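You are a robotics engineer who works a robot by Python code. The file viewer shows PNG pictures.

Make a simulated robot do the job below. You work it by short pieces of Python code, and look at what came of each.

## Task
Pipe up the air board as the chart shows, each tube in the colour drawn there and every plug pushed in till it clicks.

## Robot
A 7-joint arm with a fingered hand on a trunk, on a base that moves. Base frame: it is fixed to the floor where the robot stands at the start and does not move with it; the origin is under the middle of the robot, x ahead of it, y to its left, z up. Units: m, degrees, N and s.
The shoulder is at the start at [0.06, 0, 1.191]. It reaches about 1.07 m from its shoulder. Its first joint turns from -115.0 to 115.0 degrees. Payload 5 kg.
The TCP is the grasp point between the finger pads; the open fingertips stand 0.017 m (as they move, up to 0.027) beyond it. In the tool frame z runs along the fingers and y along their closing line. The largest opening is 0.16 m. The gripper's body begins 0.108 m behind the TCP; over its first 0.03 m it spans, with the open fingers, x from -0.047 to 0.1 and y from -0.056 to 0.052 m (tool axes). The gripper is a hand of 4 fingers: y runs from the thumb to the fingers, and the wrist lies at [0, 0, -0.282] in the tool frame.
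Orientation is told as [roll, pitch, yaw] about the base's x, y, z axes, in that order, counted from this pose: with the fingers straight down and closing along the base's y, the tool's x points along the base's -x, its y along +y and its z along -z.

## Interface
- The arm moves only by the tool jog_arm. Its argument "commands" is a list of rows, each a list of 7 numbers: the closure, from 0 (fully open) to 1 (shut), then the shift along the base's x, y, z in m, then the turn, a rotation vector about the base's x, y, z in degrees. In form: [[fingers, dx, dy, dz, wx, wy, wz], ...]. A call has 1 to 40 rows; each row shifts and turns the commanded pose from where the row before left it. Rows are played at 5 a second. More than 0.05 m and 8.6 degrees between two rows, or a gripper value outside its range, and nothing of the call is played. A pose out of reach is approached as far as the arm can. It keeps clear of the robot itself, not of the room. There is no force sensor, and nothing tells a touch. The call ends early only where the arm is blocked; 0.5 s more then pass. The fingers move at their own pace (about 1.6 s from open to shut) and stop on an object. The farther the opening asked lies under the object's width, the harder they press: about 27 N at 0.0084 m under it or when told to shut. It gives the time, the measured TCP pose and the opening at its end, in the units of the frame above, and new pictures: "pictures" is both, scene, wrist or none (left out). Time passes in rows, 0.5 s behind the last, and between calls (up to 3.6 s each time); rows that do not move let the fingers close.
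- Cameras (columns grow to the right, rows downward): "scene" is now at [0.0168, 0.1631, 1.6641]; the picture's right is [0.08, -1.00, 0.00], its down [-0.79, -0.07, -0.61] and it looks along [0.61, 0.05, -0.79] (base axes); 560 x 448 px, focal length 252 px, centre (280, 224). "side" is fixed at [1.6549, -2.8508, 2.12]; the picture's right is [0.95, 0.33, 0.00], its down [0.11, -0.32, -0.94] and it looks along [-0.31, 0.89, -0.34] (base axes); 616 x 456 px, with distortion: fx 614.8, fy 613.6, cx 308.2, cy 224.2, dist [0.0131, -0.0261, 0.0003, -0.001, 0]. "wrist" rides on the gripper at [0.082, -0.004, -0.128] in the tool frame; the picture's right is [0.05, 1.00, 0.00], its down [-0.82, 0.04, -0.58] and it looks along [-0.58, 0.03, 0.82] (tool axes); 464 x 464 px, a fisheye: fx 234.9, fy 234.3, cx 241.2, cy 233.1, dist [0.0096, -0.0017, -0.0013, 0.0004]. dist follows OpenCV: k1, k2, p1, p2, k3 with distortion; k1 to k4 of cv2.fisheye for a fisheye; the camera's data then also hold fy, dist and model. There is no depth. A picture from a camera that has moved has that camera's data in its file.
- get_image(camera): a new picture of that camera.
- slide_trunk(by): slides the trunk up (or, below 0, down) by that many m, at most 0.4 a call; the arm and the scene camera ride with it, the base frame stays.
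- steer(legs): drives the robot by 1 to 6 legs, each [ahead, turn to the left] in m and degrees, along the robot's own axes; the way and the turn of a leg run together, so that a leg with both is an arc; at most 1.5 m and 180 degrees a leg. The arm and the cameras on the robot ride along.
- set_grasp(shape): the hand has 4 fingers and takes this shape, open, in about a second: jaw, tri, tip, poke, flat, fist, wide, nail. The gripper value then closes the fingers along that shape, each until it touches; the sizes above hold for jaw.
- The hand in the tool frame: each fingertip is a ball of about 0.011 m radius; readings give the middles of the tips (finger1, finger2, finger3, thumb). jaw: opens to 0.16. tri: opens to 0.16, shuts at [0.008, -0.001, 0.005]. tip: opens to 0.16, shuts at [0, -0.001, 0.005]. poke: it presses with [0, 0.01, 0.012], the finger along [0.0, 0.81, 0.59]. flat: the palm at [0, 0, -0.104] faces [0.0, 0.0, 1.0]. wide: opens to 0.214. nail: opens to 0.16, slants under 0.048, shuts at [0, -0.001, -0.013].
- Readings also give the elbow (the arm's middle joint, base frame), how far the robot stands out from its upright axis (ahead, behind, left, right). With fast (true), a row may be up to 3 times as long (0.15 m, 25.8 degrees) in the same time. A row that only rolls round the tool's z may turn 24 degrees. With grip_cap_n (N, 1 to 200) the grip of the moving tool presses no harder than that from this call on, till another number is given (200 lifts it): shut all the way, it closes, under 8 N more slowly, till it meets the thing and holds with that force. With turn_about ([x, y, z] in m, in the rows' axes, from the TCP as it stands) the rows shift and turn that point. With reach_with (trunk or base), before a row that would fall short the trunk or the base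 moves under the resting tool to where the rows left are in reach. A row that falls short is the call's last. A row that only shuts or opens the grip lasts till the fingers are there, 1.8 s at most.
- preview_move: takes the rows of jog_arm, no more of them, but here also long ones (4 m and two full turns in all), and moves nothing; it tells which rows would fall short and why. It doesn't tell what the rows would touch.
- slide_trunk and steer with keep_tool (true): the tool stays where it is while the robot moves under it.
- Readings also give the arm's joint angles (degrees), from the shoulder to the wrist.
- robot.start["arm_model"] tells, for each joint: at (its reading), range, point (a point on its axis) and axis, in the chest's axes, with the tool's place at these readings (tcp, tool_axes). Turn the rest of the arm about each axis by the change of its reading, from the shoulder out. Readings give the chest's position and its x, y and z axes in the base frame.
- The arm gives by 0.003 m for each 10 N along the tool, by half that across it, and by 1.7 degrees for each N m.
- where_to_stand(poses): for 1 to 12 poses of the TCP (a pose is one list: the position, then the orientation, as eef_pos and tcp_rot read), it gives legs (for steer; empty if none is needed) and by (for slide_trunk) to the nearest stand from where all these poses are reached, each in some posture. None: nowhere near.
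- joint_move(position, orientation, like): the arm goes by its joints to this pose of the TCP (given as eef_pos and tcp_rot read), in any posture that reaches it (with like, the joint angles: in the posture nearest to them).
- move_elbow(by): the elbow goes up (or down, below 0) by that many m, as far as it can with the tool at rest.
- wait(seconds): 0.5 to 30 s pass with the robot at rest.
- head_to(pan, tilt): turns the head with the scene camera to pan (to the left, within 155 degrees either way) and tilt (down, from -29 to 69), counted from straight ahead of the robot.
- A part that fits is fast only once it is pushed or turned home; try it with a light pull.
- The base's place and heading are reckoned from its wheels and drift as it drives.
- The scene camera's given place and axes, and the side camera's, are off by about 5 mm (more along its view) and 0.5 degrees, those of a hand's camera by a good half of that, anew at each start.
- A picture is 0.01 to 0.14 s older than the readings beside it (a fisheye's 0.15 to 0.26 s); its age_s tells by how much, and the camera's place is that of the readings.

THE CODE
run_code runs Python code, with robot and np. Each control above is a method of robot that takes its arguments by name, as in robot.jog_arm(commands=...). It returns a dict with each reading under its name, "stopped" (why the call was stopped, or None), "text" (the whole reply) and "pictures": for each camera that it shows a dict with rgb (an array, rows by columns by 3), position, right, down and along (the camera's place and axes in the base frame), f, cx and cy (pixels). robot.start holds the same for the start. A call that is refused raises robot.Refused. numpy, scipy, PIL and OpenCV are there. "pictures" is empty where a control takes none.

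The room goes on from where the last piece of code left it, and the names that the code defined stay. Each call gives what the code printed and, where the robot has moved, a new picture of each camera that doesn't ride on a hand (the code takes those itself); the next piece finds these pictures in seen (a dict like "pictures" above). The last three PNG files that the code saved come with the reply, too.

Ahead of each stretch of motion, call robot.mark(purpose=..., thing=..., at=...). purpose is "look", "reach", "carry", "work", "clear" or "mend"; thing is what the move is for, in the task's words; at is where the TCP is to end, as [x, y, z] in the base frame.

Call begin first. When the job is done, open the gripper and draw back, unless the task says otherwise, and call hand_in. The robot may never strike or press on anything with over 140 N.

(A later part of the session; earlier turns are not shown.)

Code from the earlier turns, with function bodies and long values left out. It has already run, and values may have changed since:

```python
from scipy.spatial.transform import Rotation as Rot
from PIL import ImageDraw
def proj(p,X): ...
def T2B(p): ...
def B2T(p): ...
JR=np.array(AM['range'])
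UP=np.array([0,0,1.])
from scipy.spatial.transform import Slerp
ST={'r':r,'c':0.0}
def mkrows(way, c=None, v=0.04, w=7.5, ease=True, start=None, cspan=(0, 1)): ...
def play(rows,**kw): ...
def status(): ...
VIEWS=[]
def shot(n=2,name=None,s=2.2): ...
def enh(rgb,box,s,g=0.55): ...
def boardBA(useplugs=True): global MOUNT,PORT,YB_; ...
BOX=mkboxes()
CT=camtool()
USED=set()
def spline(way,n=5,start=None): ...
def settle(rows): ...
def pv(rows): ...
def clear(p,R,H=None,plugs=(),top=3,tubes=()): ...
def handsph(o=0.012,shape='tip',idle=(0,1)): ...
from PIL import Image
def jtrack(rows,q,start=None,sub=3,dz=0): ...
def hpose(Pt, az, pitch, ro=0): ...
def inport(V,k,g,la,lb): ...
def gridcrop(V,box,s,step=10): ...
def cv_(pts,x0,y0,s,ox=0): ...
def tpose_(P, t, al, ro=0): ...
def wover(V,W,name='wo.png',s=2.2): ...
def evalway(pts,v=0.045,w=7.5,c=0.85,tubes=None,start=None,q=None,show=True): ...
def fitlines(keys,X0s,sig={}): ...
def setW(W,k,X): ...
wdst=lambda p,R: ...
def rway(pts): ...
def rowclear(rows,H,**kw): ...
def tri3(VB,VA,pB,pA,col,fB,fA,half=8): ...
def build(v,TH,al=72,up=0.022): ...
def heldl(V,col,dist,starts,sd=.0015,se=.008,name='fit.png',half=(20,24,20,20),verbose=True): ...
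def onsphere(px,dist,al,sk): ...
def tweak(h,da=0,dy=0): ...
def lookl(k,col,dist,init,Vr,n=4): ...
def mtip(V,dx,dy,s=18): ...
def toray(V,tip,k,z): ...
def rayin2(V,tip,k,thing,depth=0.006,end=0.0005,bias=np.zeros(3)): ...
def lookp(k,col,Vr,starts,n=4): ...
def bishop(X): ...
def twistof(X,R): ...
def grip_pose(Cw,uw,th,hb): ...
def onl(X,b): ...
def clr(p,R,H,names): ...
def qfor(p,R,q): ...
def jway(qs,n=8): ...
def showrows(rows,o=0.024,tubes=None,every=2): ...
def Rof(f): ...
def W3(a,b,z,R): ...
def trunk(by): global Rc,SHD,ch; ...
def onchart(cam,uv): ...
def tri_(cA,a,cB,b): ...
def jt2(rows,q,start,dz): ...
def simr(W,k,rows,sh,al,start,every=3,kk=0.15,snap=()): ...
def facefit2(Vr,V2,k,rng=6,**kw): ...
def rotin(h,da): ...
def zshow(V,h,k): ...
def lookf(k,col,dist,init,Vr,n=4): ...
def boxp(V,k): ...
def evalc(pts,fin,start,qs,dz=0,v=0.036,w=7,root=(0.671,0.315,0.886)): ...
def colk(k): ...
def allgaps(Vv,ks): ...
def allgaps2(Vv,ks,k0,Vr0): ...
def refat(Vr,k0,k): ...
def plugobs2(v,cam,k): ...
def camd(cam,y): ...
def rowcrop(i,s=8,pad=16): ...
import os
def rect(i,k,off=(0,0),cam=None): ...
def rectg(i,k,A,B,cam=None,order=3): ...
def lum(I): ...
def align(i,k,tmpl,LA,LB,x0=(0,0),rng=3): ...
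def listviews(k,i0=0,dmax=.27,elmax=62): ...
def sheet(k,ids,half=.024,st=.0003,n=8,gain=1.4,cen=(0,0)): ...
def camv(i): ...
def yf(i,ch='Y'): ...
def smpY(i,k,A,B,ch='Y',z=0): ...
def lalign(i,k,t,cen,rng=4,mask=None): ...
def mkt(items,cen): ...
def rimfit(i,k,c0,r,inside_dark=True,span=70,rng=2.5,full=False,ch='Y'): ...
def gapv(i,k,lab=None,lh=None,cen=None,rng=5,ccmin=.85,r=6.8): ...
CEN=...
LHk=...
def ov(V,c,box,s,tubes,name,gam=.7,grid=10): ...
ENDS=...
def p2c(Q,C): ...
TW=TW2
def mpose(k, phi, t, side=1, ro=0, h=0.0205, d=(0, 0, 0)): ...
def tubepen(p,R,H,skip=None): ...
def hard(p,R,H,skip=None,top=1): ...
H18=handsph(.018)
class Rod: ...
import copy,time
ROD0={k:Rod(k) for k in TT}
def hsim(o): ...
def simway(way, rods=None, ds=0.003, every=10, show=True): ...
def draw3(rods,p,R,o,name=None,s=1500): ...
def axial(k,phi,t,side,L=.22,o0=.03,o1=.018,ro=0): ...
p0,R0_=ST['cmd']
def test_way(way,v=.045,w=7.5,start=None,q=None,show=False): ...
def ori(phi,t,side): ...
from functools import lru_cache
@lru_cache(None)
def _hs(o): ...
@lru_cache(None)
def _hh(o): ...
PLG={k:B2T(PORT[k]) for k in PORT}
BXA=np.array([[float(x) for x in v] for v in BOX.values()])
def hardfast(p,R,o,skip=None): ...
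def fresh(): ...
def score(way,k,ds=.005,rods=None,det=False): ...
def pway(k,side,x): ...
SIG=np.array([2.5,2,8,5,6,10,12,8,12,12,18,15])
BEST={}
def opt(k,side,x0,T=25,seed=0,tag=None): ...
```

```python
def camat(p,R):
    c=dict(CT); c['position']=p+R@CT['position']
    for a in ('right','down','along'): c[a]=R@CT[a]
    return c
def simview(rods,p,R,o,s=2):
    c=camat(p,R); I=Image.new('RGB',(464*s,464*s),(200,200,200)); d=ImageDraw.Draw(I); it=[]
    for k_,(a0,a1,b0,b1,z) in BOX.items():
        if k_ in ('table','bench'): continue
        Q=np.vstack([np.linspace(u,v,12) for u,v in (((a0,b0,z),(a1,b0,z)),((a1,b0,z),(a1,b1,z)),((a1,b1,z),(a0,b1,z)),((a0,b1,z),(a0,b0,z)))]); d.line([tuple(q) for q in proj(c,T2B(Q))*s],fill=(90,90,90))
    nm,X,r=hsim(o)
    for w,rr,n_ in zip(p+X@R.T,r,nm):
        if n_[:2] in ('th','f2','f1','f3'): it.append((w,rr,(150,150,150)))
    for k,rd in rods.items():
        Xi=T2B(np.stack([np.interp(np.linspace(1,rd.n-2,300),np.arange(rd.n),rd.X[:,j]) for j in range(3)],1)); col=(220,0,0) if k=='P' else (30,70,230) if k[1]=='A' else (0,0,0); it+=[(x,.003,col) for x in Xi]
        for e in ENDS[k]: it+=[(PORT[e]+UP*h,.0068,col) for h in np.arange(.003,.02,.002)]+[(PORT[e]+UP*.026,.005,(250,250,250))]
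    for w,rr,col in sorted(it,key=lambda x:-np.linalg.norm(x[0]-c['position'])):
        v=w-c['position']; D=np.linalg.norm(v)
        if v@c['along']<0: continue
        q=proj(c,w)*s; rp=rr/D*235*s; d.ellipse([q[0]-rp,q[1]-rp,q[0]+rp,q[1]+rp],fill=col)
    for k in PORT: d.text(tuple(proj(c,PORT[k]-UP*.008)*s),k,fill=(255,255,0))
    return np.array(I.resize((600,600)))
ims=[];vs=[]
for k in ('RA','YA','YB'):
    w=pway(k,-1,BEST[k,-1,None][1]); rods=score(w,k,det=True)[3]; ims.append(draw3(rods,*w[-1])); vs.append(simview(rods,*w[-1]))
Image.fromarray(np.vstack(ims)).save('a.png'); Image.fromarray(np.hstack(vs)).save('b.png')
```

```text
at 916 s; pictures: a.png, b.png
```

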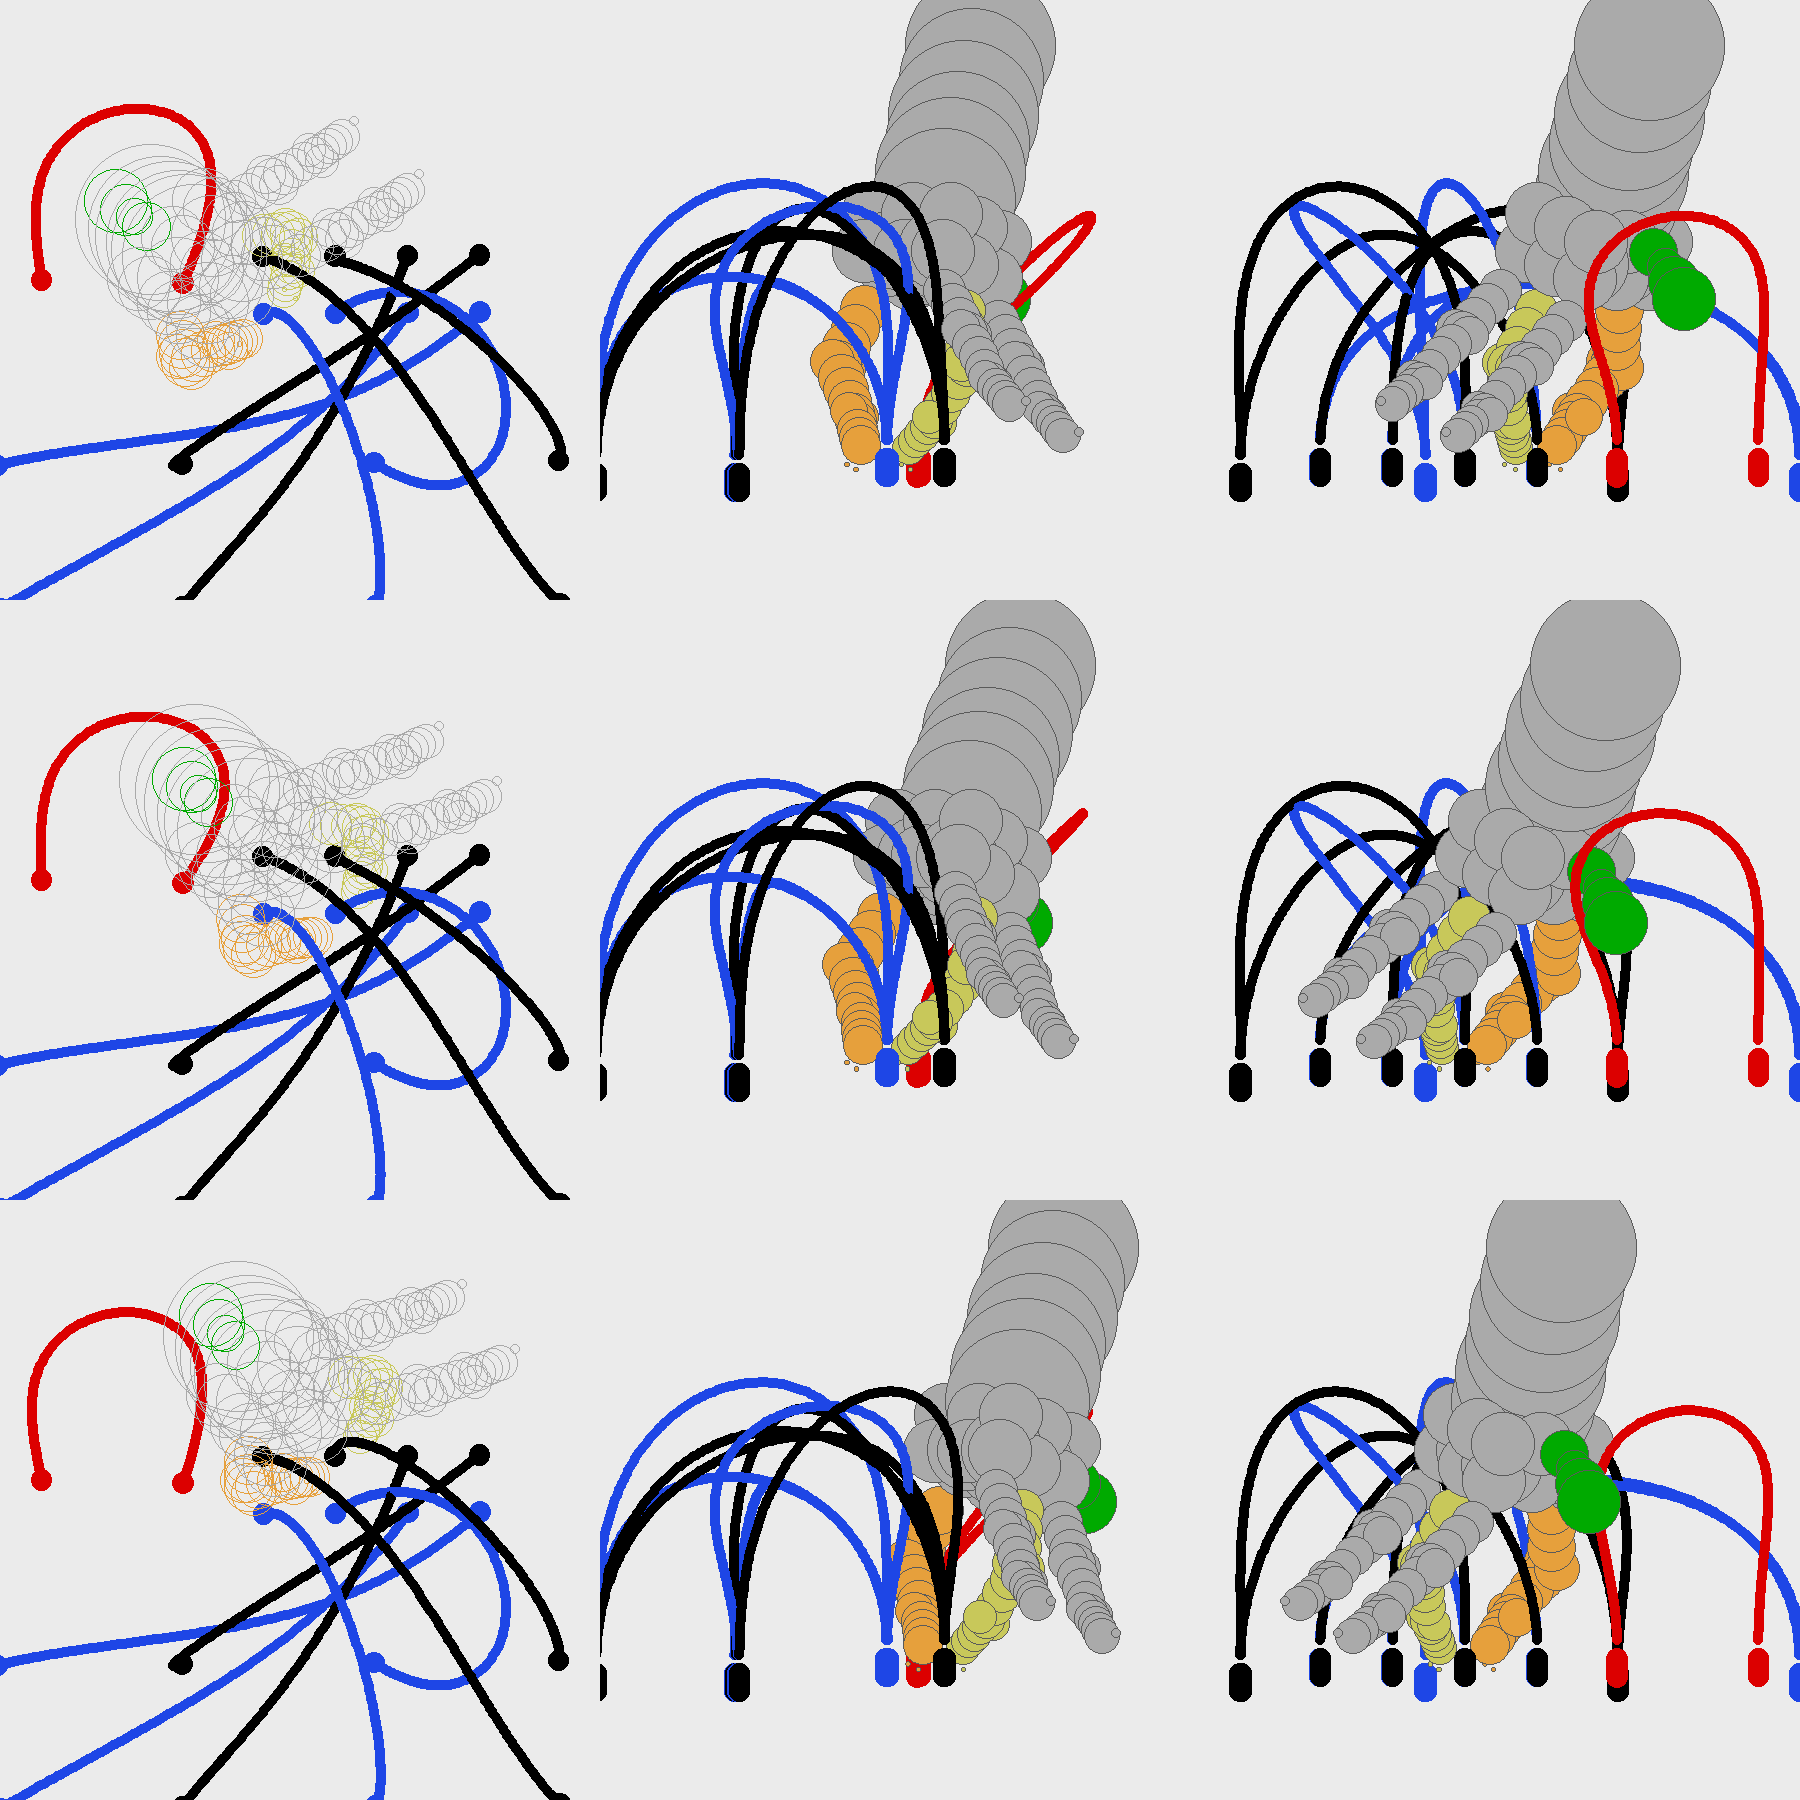

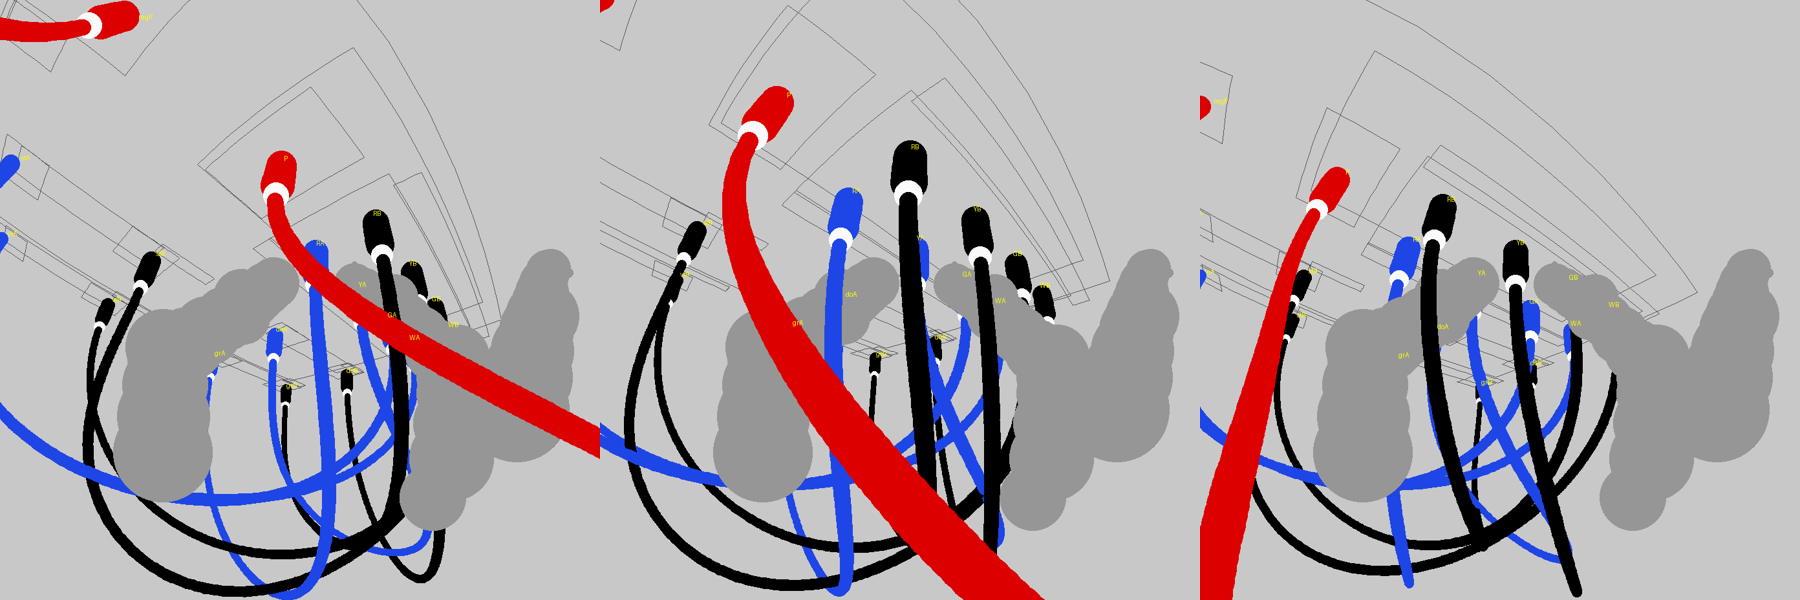

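```python
def ridge(i,k,axis,pos,rng_along,search=4.0):
    # bright edge line of the head: axis 0 -> line at a=pos running along b; axis 1 -> line at b=pos running along a
    ts=np.arange(-search,search+.01,.1)+pos; al=np.arange(rng_along[0],rng_along[1],.4); Tt,Al=np.meshgrid(ts,al,indexing='ij')
    pr=smpY(i,k,*( (Tt*1e-3,Al*1e-3) if axis==0 else (Al*1e-3,Tt*1e-3))).mean(1); j=pr.argmax()
    lo=max(pr[:j+1].min(),pr[j:].min()); w=np.maximum(pr-(lo+.5*(pr[j]-lo)),0); return float((w*ts).sum()/w.sum()),float(pr[j]-lo)
def edgegap(i,k,axis):
    e,con=ridge(i,k,axis,-16.5 if axis==0 else -11.,(-8,22) if axis==0 else (-13,13))
    c0=np.array([e+17.,0]) if axis==0 else np.array([0,e+11.]); best=None
    for d in (0,-1.5,1.5,-3,3):
        rf=rimfit(i,k,c0+(np.array([0,d]) if axis==0 else np.array([d,0])),6.8,span=60)
        if rf is not None and (best is None or rf[2]<best[2]): best=rf
    if best is None: return None
    c,_,rms,az,el=best; return round(float(c[axis]-e),2),round(rms,2),int(con),int(np.degrees(az)),int(np.degrees(el))
for k,idl in (('viB',[291,292,293,363,364,385,386,395]),('stB',[257,258,259,260,265,266,267,268,282,284,286,290,293,371,373,383]),('doB',[336,337,338,339,340,356,357,358,360,362,363]),('grB',[361,362,363,364])):
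    print(k,'front edge:',[(i,edgegap(i,k,0)) for i in idl])
for k,idl in (('viB',[325,326,327,328,330,331,332,339,340,358,363,364]),('stB',[302,303,304,305,306,308,310,323,324,325,326,327,328,330,331,332,339,340,356,357,358,363,364])):
    print(k,'right edge:',[(i,edgegap(i,k,1)) for i in idl])
sheet('stB',[258,259,260,302,305,306,326,327,328,331,339,340,356,358,363],half=.027,st=.00015,n=5).save('a.png')
```

```text
viB front edge: [(291, (17.32, 0.28, 33, -35, 59)), (292, (17.25, 0.14, 35, -35, 60)), (293, (17.71, 0.09, 34, -34, 57)), (363, (17.21, 0.22, 7, 68, 47)), (364, (17.22, 0.22, 7, 68, 47)), (385, (18.71, 0.23, 38, 4, 41)), (386, (18.69, 0.23, 39, 4, 41)), (395, (18.44, 0.28, 56, 4, 41))]
stB front edge: [(257, (16.82, 0.26, 21, -38, 70)), (258, (16.82, 0.3, 20, -39, 69)), (259, (16.98, 0.23, 21, -39, 70)), (260, (16.78, 0.14, 25, -37, 66)), (265, (17.44, 0.24, 31, -49, 41)), (266, (18.12, 0.25, 41, -47, 38)), (267, None), (268, (17.67, 0.22, 37, -47, 35)), (282, (17.54, 0.13, 45, -17, 45)), (284, (18.12, 0.23, 57, -17, 41)), (286, (17.83, 0.24, 58, -16, 40)), (290, (17.78, 0.14, 50, -17, 42)), (293, (17.98, 0.24, 33, -19, 43)), (371, (17.67, 0.23, 30, 19, 45)), (373, (17.4, 0.18, 26, 20, 44)), (383, (17.15, 0.11, 24, 20, 50))]
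doB front edge: [(336, (17.03, 0.33, 18, -29, 68)), (337, (17.05, 0.27, 18, -28, 68)), (338, (16.97, 0.38, 18, -28, 69)), (339, (17.05, 0.21, 13, -23, 65)), (340, (17.03, 0.19, 13, -23, 65)), (356, (17.01, 0.1, 39, -26, 55)), (357, (17.44, 0.13, 38, -26, 55)), (358, (17.76, 0.13, 19, -14, 50)), (360, (17.73, 0.15, 51, -15, 47)), (362, (17.72, 0.13, 50, -14, 47)), (363, (18.02, 0.14, 0, -19, 50))]
grB front edge: [(361, (16.82, 0.35, 18, -39, 69)), (362, (16.88, 0.13, 20, -39, 69)), (363, (17.12, 0.17, 10, -38, 65)), (364, (17.14, 0.19, 10, -38, 65))]
viB right edge: [(325, (10.12, 0.19, 32, 90, 46)), (326, (10.28, 0.42, 71, 87, 46)), (327, (10.02, 0.19, 67, 84, 46)), (328, (10.19, 0.35, 48, 89, 46)), (330, (10.79, 0.4, 101, 100, 34)), (331, (11.06, 0.35, 86, 101, 34)), (332, (11.07, 0.35, 89, 101, 34)), (339, (10.33, 0.31, 71, 90, 47)), (340, (10.33, 0.29, 70, 90, 47)), (358, (10.63, 0.18, 67, 78, 38)), (363, (10.31, 0.22, 9, 68, 47)), (364, (10.31, 0.22, 9, 68, 47))]
code729:5: RuntimeWarning: invalid value encountered in scalar divide
  lo=max(pr[:j+1].min(),pr[j:].min()); w=np.maximum(pr-(lo+.5*(pr[j]-lo)),0); return float((w*ts).sum()/w.sum()),float(pr[j]-lo)
stB right edge: [(302, (10.47, 0.07, 23, 66, 56)), (303, (9.73, 0.09, 25, 66, 56)), (304, (10.5, 0.08, 22, 66, 56)), (305, (10.14, 0.11, 28, 67, 56)), (306, (9.4, 0.11, 14, 48, 62)), (308, (10.52, 0.1, 30, 65, 55)), (310, (10.26, 0.09, 33, 65, 55)), (323, (10.63, 0.28, 20, 67, 45)), (324, (10.68, 0.14, 14, 67, 45)), (325, (10.53, 0.13, 14, 67, 44)), (326, (10.5, 0.13, 29, 64, 43)), (327, (10.49, 0.34, 23, 62, 42)), (328, (10.57, 0.2, 13, 67, 44)), (330, (10.92, 0.4, 44, 79, 34)), (331, (10.89, 0.26, 34, 79, 34)), (332, (10.91, 0.25, 36, 79, 34)), (339, (10.65, 0.12, 22, 66, 44)), (340, (10.64, 0.12, 21, 66, 44)),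 (356, None), (357, None), (358, (10.85, 0.46, 25, 57, 34)), (363, None), (364, None)]
at 916 s; pictures: a.png
```

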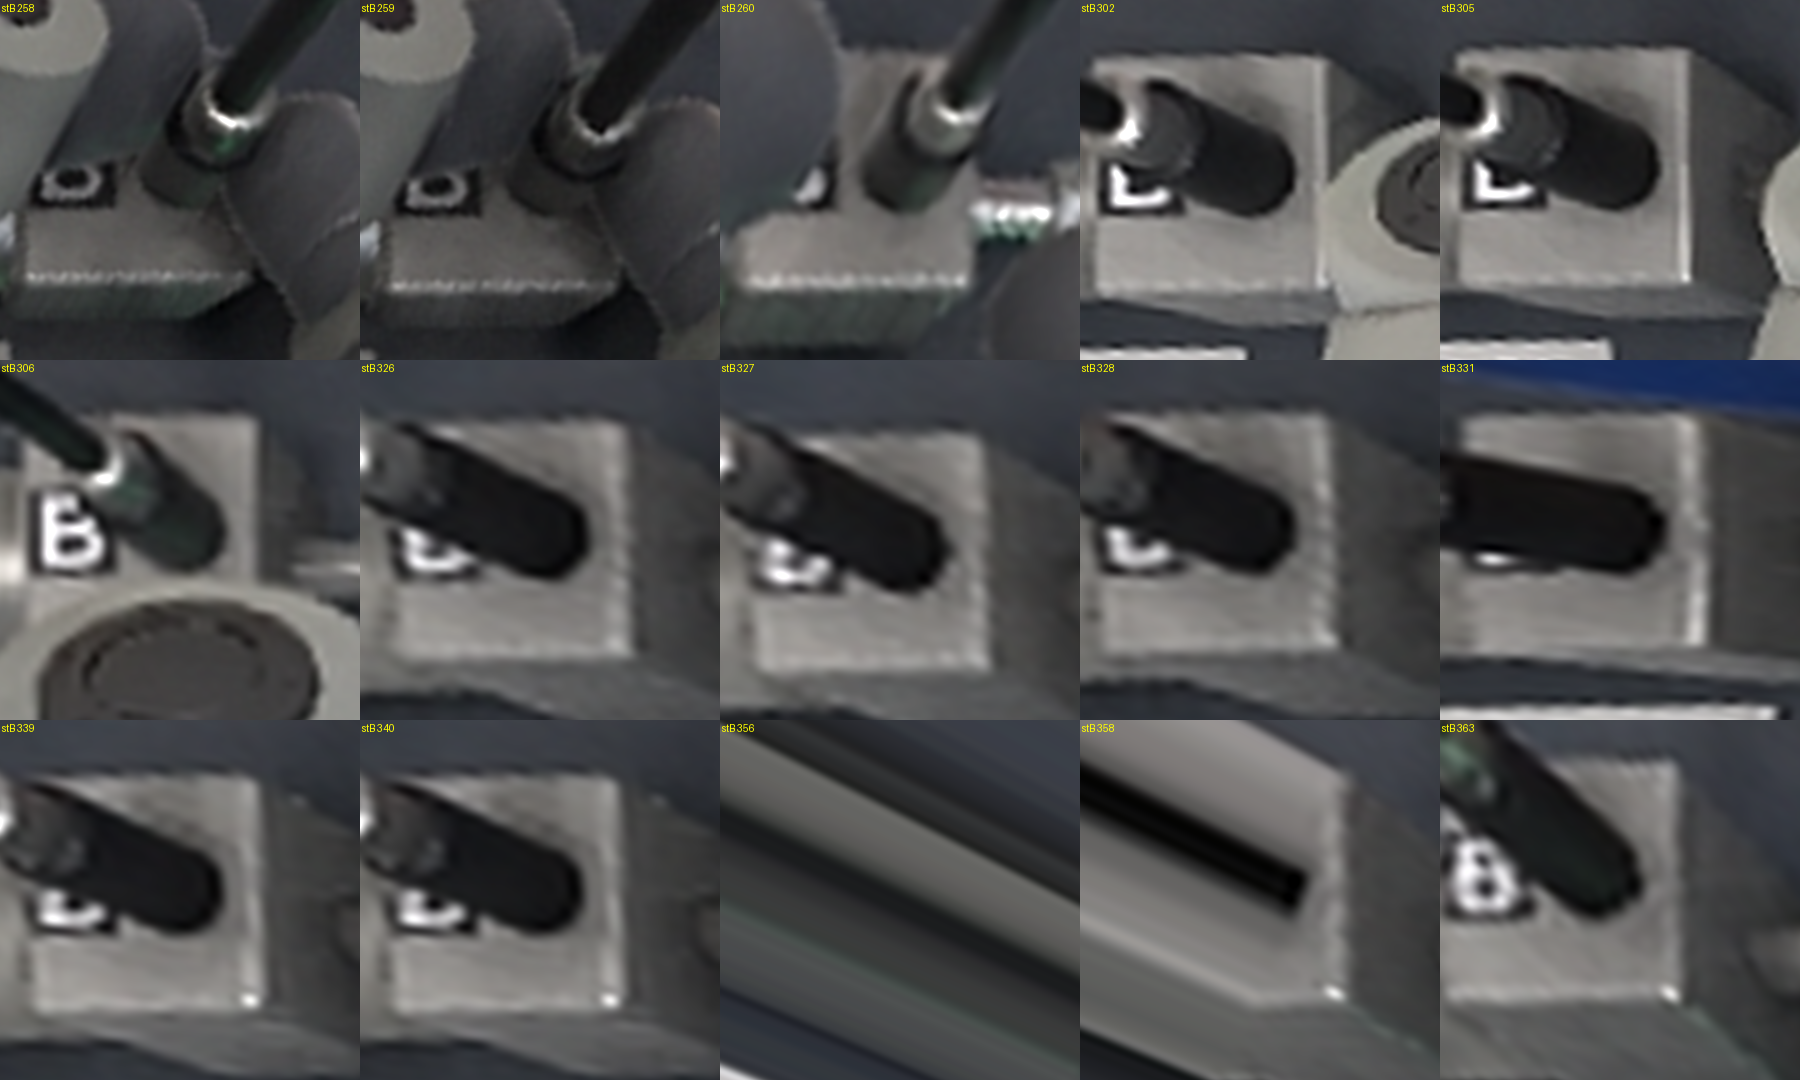

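```python
def edgegapA(i,k):
    e,con=ridge(i,k,0,-16.5,(-20,6)); c0=np.array([e+17.,0]); best=None
    for d in (0,-1.5,1.5,-3,3):
        rf=rimfit(i,k,c0+np.array([0,d]),6.8,span=60,ch='R')
        if rf is not None and (best is None or rf[2]<best[2]): best=rf
    if best is None: return None
    c,_,rms,az,el=best; return round(float(c[0]-e),2),round(rms,2),int(np.degrees(az)),int(np.degrees(el))
for k,idl in (('grA',[375,383,384,385,386,387,394,395]),('doA',[306,307,313,314,339,340,356,360,363,376,380,383,384,385,386,387,394,395]),('stA',[231,232,265,266,270,282,286,293,385,395]),('viA',[270,271,272,371,372,383,385,386,395])):
    print(k,[(i,edgegapA(i,k)) for i in idl])
Vn=shot(6); print(len(VIEWS)-1)
for k in ('grA','doA','viA','stA'): print(k,edgegapA(len(VIEWS)-1,k))
```

```text
grA [(375, (17.32, 0.13, -45, 71)), (383, (17.44, 0.12, -39, 65)), (384, (17.4, 0.12, -39, 65)), (385, (19.3, 0.24, -25, 38)), (386, (19.3, 0.27, -25, 38)), (387, (17.08, 0.15, -45, 72)), (394, (16.68, 0.13, -44, 72)), (395, (18.3, 0.39, -25, 38))]
doA [(306, (17.89, 0.14, -22, 69)), (307, (17.91, 0.14, -22, 69)), (313, (16.45, 0.14, -24, 71)), (314, (16.73, 0.28, -19, 68)), (339, None), (340, None), (356, (16.45, 0.11, 32, 54)), (360, (16.73, 0.08, 31, 44)), (363, (17.1, 0.16, 19, 50)), (376, (17.11, 0.18, -15, 50)), (380, (17.09, 0.15, -15, 48)), (383, (17.03, 0.2, -19, 50)), (384, (16.99, 0.22, -19, 50)), (385, (17.88, 0.49, -18, 30)), (386, (17.97, 0.48, -18, 30)), (387, (17.13, 0.15, -15, 50)), (394, (17.11, 0.12, -15, 50)), (395, (17.8, 0.32, -18, 30))]
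stA [(231, (16.82, 0.16, -24, 66)), (232, (16.8, 0.18, -20, 62)), (265, (17.11, 0.16, -15, 52)), (266, (17.47, 0.11, -14, 49)), (270, (17.55, 0.19, -14, 46)), (282, (17.09, 0.12, 24, 44)), (286, (17.42, 0.15, 24, 39)), (293, (17.55, 0.28, 13, 44)), (385, (17.57, 0.2, 23, 29)), (395, (17.68, 0.27, 23, 29))]
viA [(270, (16.57, 0.18, -37, 67)), (271, (16.88, 0.15, -34, 64)), (272, (16.88, 0.12, -34, 64)), (371, None), (372, (14.42, 0.14, 66, 43)), (383, (16.55, 0.12, 68, 48)), (385, (17.73, 0.24, 31, 37)), (386, (17.7, 0.22, 31, 37)), (395, (17.38, 0.2, 30, 37))]
396
grA (18.17, 0.35, -25, 38)
doA (17.84, 0.25, -18, 30)
viA (17.45, 0.26, 30, 37)
stA (17.74, 0.28, 23, 29)
at 916 s; pictures: none, as the robot has not moved
```

```python
vs=[]
for P_,az,pit,o in (((.415,.285,.875),160,167,.09),((.42,.29,.875),160,166,.04),((.42,.295,.87),165,168,.03)):
    p,R=hpose(np.array(P_),az,pit,0); c=camat(p,R)
    print(clear(p,R,handsph(o,idle=(0,)),plugs=USED,tubes=TW,top=2),'wd %.2f'%wdst(p,R),[(k,round(np.linalg.norm(PORT[k]-c['position']),3),int(np.degrees(np.arcsin((c['position']-PORT[k])[2]/np.linalg.norm(PORT[k]-c['position']))))) for k in ('grA','viB','doA','RA','YB')])
    vs.append(simview(fresh(),p,R,o))
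Image.fromarray(np.hstack(vs)).save('a.png')
```

```text
[(25.1, 'viBh', 'thn'), (31.8, 'plug viB', 'th0')] wd 0.58 [('grA', np.float64(0.232), 36), ('viB', np.float64(0.217), 39), ('doA', np.float64(0.306), 26), ('RA', np.float64(0.38), 19), ('YB', np.float64(0.421), 17)]
[(37.5, 'virod', 'thn'), (38.1, 'viBh', 'th0')] wd 0.58 [('grA', np.float64(0.23), 37), ('viB', np.float64(0.212), 41), ('doA', np.float64(0.303), 27), ('RA', np.float64(0.375), 20), ('YB', np.float64(0.416), 18)]
[(36.7, 'virod', 'thn'), (37.0, 'grAh', 'f2n')] wd 0.58 [('grA', np.float64(0.228), 34), ('viB', np.float64(0.213), 38), ('doA', np.float64(0.304), 25), ('RA', np.float64(0.378), 18), ('YB', np.float64(0.419), 16)]
at 916 s; pictures: a.png
```

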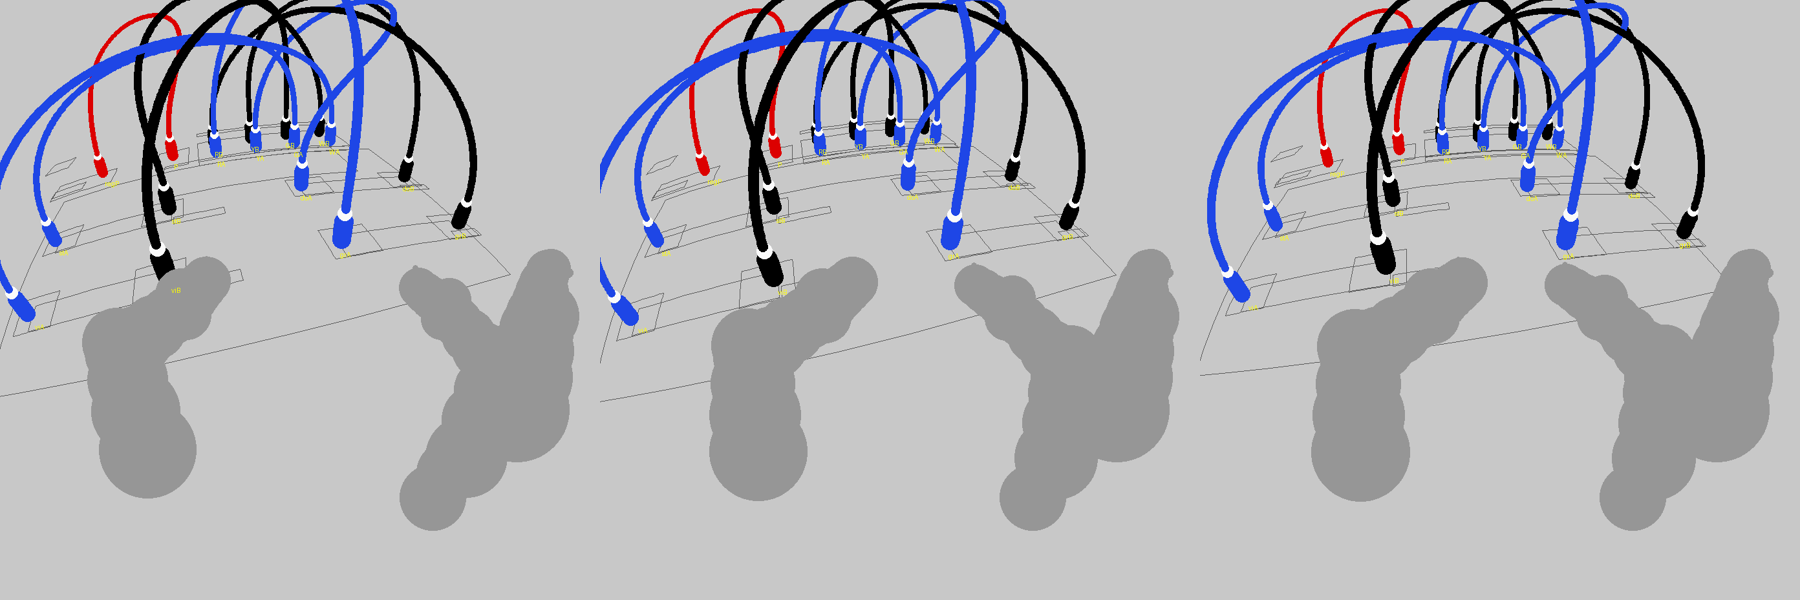

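```python
LK=hpose(np.array([.428,.295,.873]),164,167,0)
rows=settle(mkrows([LK],c=.76,v=.035,w=7.5))
showrows(rows,o=.1,every=1); print(pv(rows))
if min(rowclear(rows,handsph(.06,idle=(0,)),tubes=TW))[0]>12:
    robot.mark(purpose='look',thing='plugs in gripper A and vice B: are they clicked home',at=[float(x) for x in LK[0]])
    play(rows); status(); robot.get_image(camera='wrist'); VL=shot(6,'w.png',3); iL=len(VIEWS)-1
    for k in ('grA','viB','doA','stB','viA','stA','grB','doB'):
        g=gapv(iL,k,lh=LHk[k],cen=CEN[k],ccmin=.6,rng=6); print(k,{a:round(float(b),2) for a,b in g.items()} if g else None,edgegapA(iL,k) if k[-1]=='A' else edgegap(iL,k,0))
```

```text
0 [0.337 0.309 0.924] tilt 72 to -21 wd 0.56 [-85, 81, 16, 101, 141, -104, 129] el 1.39 (92.1, 'plug viB', 'thn')
1 [0.362 0.305 0.91 ] tilt 73 to -20 wd 0.56 [-84, 83, 14, 100, 137, -104, 130] el 1.37 (68.1, 'plug viB', 'thn')
2 [0.386 0.301 0.896] tilt 75 to -18 wd 0.57 [-83, 86, 12, 99, 134, -103, 130] el 1.36 (45.7, 'plug viB', 'thn')
3 [0.411 0.297 0.881] tilt 76 to -17 wd 0.58 [-83, 89, 10, 98, 131, -103, 130] el 1.34 (22.6, 'plug viB', 'thn')
4 [0.423 0.295 0.874] tilt 77 to -16 wd 0.58 [-82, 90, 9, 97, 129, -103, 130] el 1.33 (12.9, 'plug viB', 'thn')
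5 [0.423 0.295 0.874] tilt 77 to -16 wd 0.58 [-82, 90, 9, 97, 129, -103, 130] el 1.33 (12.9, 'plug viB', 'thn')
rows 6 margin [27, 65, 131, 46, 23, 60, 42] err 0.0001 clear (12.9, 'plug viB', 'thn') maxstep 3
every row is in reach
t 917.2 tcp [0.2757 0.4374 0.8757] T [0.4247 0.2949 0.8757] rot [-0.1, 77.3, -173.2] open 0.0698 | meas-cmd mm [1.7 0.2 1.6] deg [ 0.06 -0.3  -0.1 ] q [-81.8, 89.6, 9.0, 97.2, 129.4, -102.9, 130.2]
grA {'i': 397.0, 'gap': 0.34, 'side': -0.09, 'rms': 0.21, 'cc': 0.92, 'el': 37.42, 'az': -30.63} (17.77, 0.15, -30, 37)
viB None None
doA {'i': 397.0, 'gap': -0.07, 'side': -0.39, 'rms': 0.43, 'cc': 0.82, 'el': 27.19, 'az': -19.81} (17.33, 0.42, -19, 27)
stB None (18.25, 0.42, 31, 9, 28)
viA {'i': 397.0, 'gap': 0.05, 'side': -0.15, 'rms': 0.25, 'cc': 0.93, 'el': 31.66, 'az': 47.0} (17.54, 0.26, 46, 31)
stA {'i': 397.0, 'gap': -0.27, 'side': 0.38, 'rms': 0.36, 'cc': 0.88, 'el': 24.67, 'az': 33.5} (17.32, 0.33, 33, 24)
grB {'i': 397.0, 'gap': 0.08, 'side': -0.2, 'rms': 0.37, 'cc': 0.86, 'el': 27.24, 'az': -54.33} (17.51, 0.34, 21, -54, 27)
doB {'i': 397.0, 'gap': 0.48, 'side': -0.23, 'rms': 0.52, 'cc': 0.65, 'el': 22.45, 'az': -40.51} (18.03, 0.57, 29, -40, 22)
at 918 s; pictures: scene, side, w.png
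```

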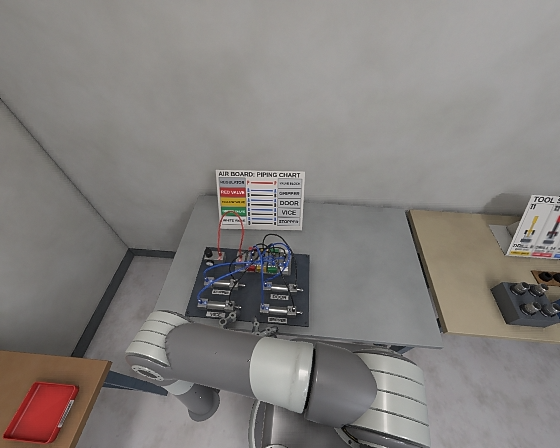

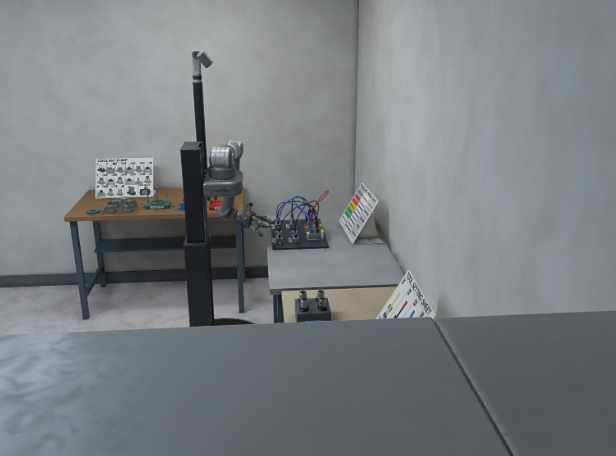

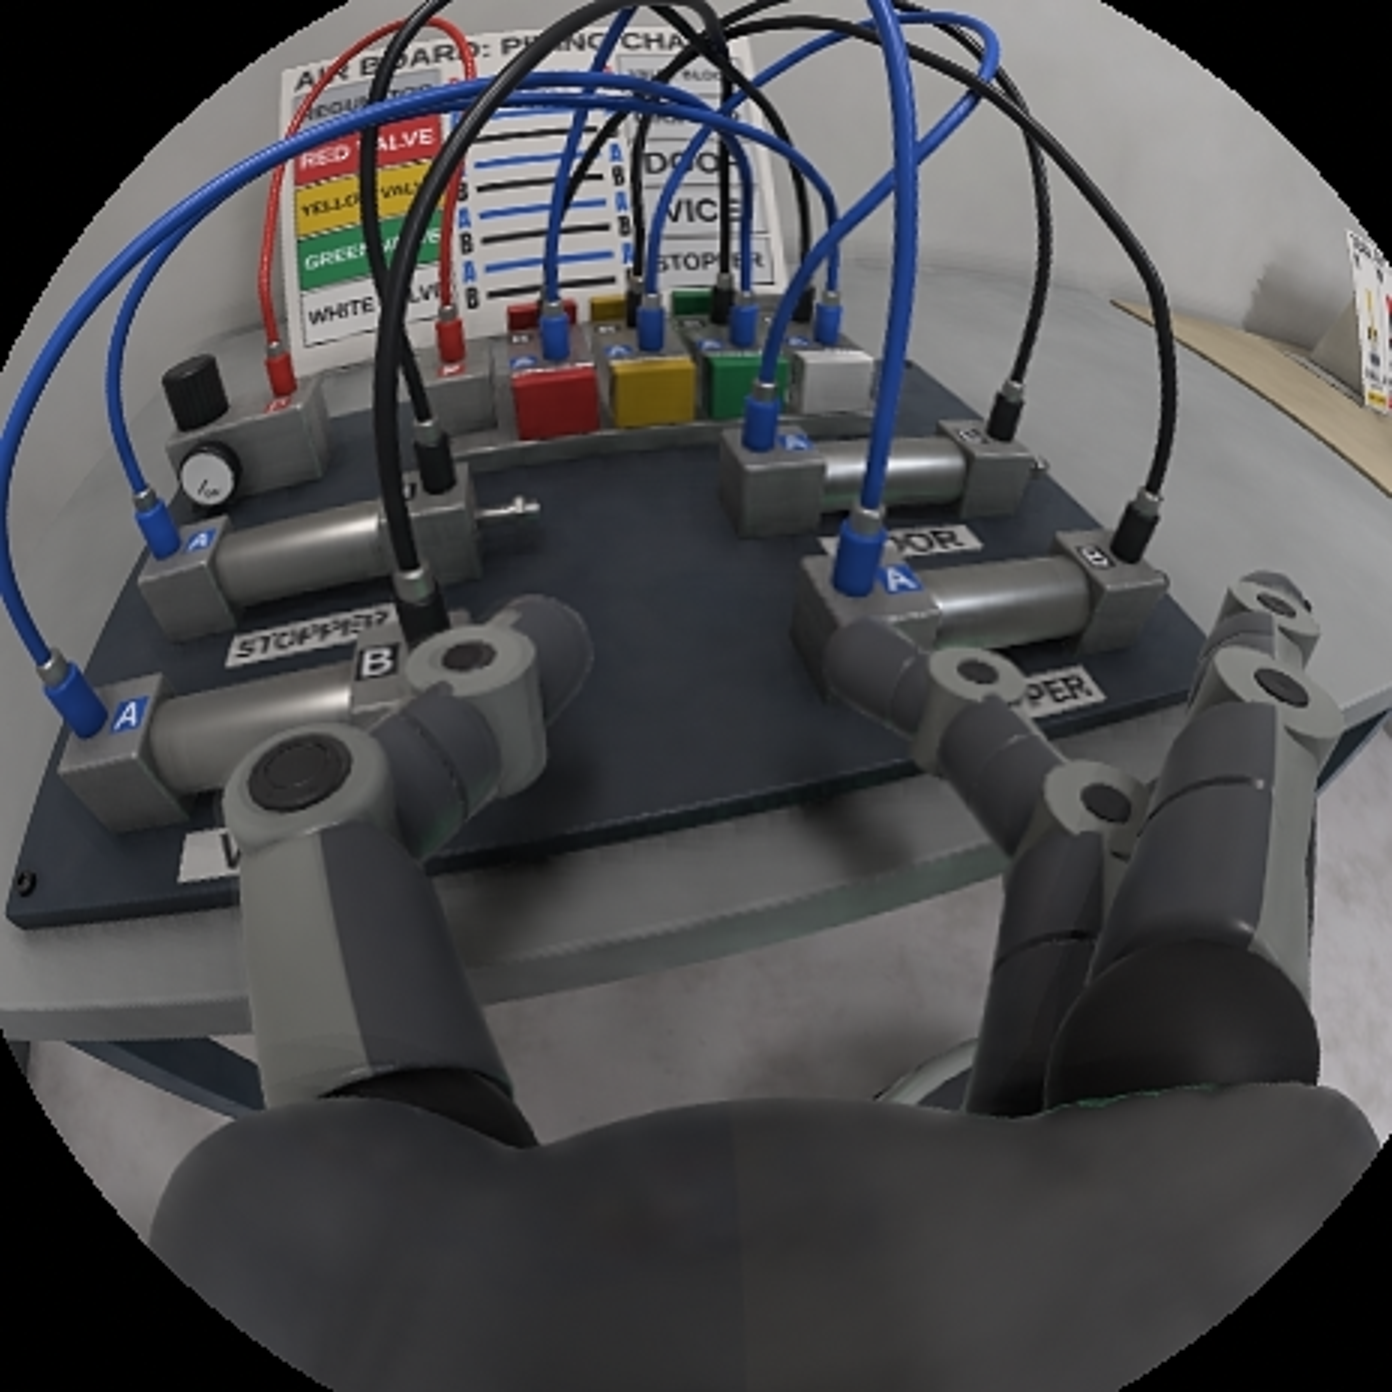

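```python
r=robot.get_image(camera='wrist'); print(r.get('opening'),r.get('clock'))
if 'eef_pos' in r: ST['r']=r
VL2=shot(8); iL=len(VIEWS)-1
for k in ('grA','viB','doA','stB','viA','stA','grB','doB'):
    g=gapv(iL,k,lh=LHk[k],cen=CEN[k],ccmin=.6,rng=6); print(k,{a:round(float(b),2) for a,b in g.items()} if g else None,edgegapA(iL,k) if k[-1]=='A' else edgegap(iL,k,0))
c=camv(iL); ims=[enh(VL2['rgb'],np.r_[proj(c,PORT[k]+UP*.008)-30,proj(c,PORT[k]+UP*.008)+30].astype(int),12,.7) for k in ('viB','grA')]
Image.fromarray(np.hstack([np.array(i) for i in ims])).save('a.png')
Image.fromarray(np.vstack([np.array(sheet('grA',[iL,iL-1,385,395],half=.027,st=.00015,n=4)),np.hstack([np.array(sheet(k,[i],half=.027,st=.00015,n=1)) for k,i in (('viB',iL),('stA',286),('stB',286),('doA',380))])])).save('b.png')
```

```text
None None
grA {'i': 398.0, 'gap': 0.34, 'side': -0.11, 'rms': 0.2, 'cc': 0.92, 'el': 37.42, 'az': -30.63} (17.8, 0.15, -30, 37)
viB None None
doA {'i': 398.0, 'gap': -0.06, 'side': -0.36, 'rms': 0.41, 'cc': 0.83, 'el': 27.19, 'az': -19.81} (17.4, 0.42, -19, 27)
stB None (18.28, 0.43, 31, 9, 28)
viA {'i': 398.0, 'gap': 0.06, 'side': -0.16, 'rms': 0.25, 'cc': 0.93, 'el': 31.66, 'az': 47.0} (17.56, 0.27, 46, 31)
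stA {'i': 398.0, 'gap': -0.27, 'side': 0.36, 'rms': 0.34, 'cc': 0.88, 'el': 24.67, 'az': 33.5} (17.35, 0.35, 33, 24)
grB {'i': 398.0, 'gap': 0.09, 'side': -0.19, 'rms': 0.37, 'cc': 0.86, 'el': 27.24, 'az': -54.33} (17.52, 0.34, 21, -54, 27)
doB {'i': 398.0, 'gap': 0.52, 'side': -0.21, 'rms': 0.46, 'cc': 0.65, 'el': 22.45, 'az': -40.51} (18.15, 0.56, 29, -40, 22)
at 918 s; pictures: a.png, b.png
```

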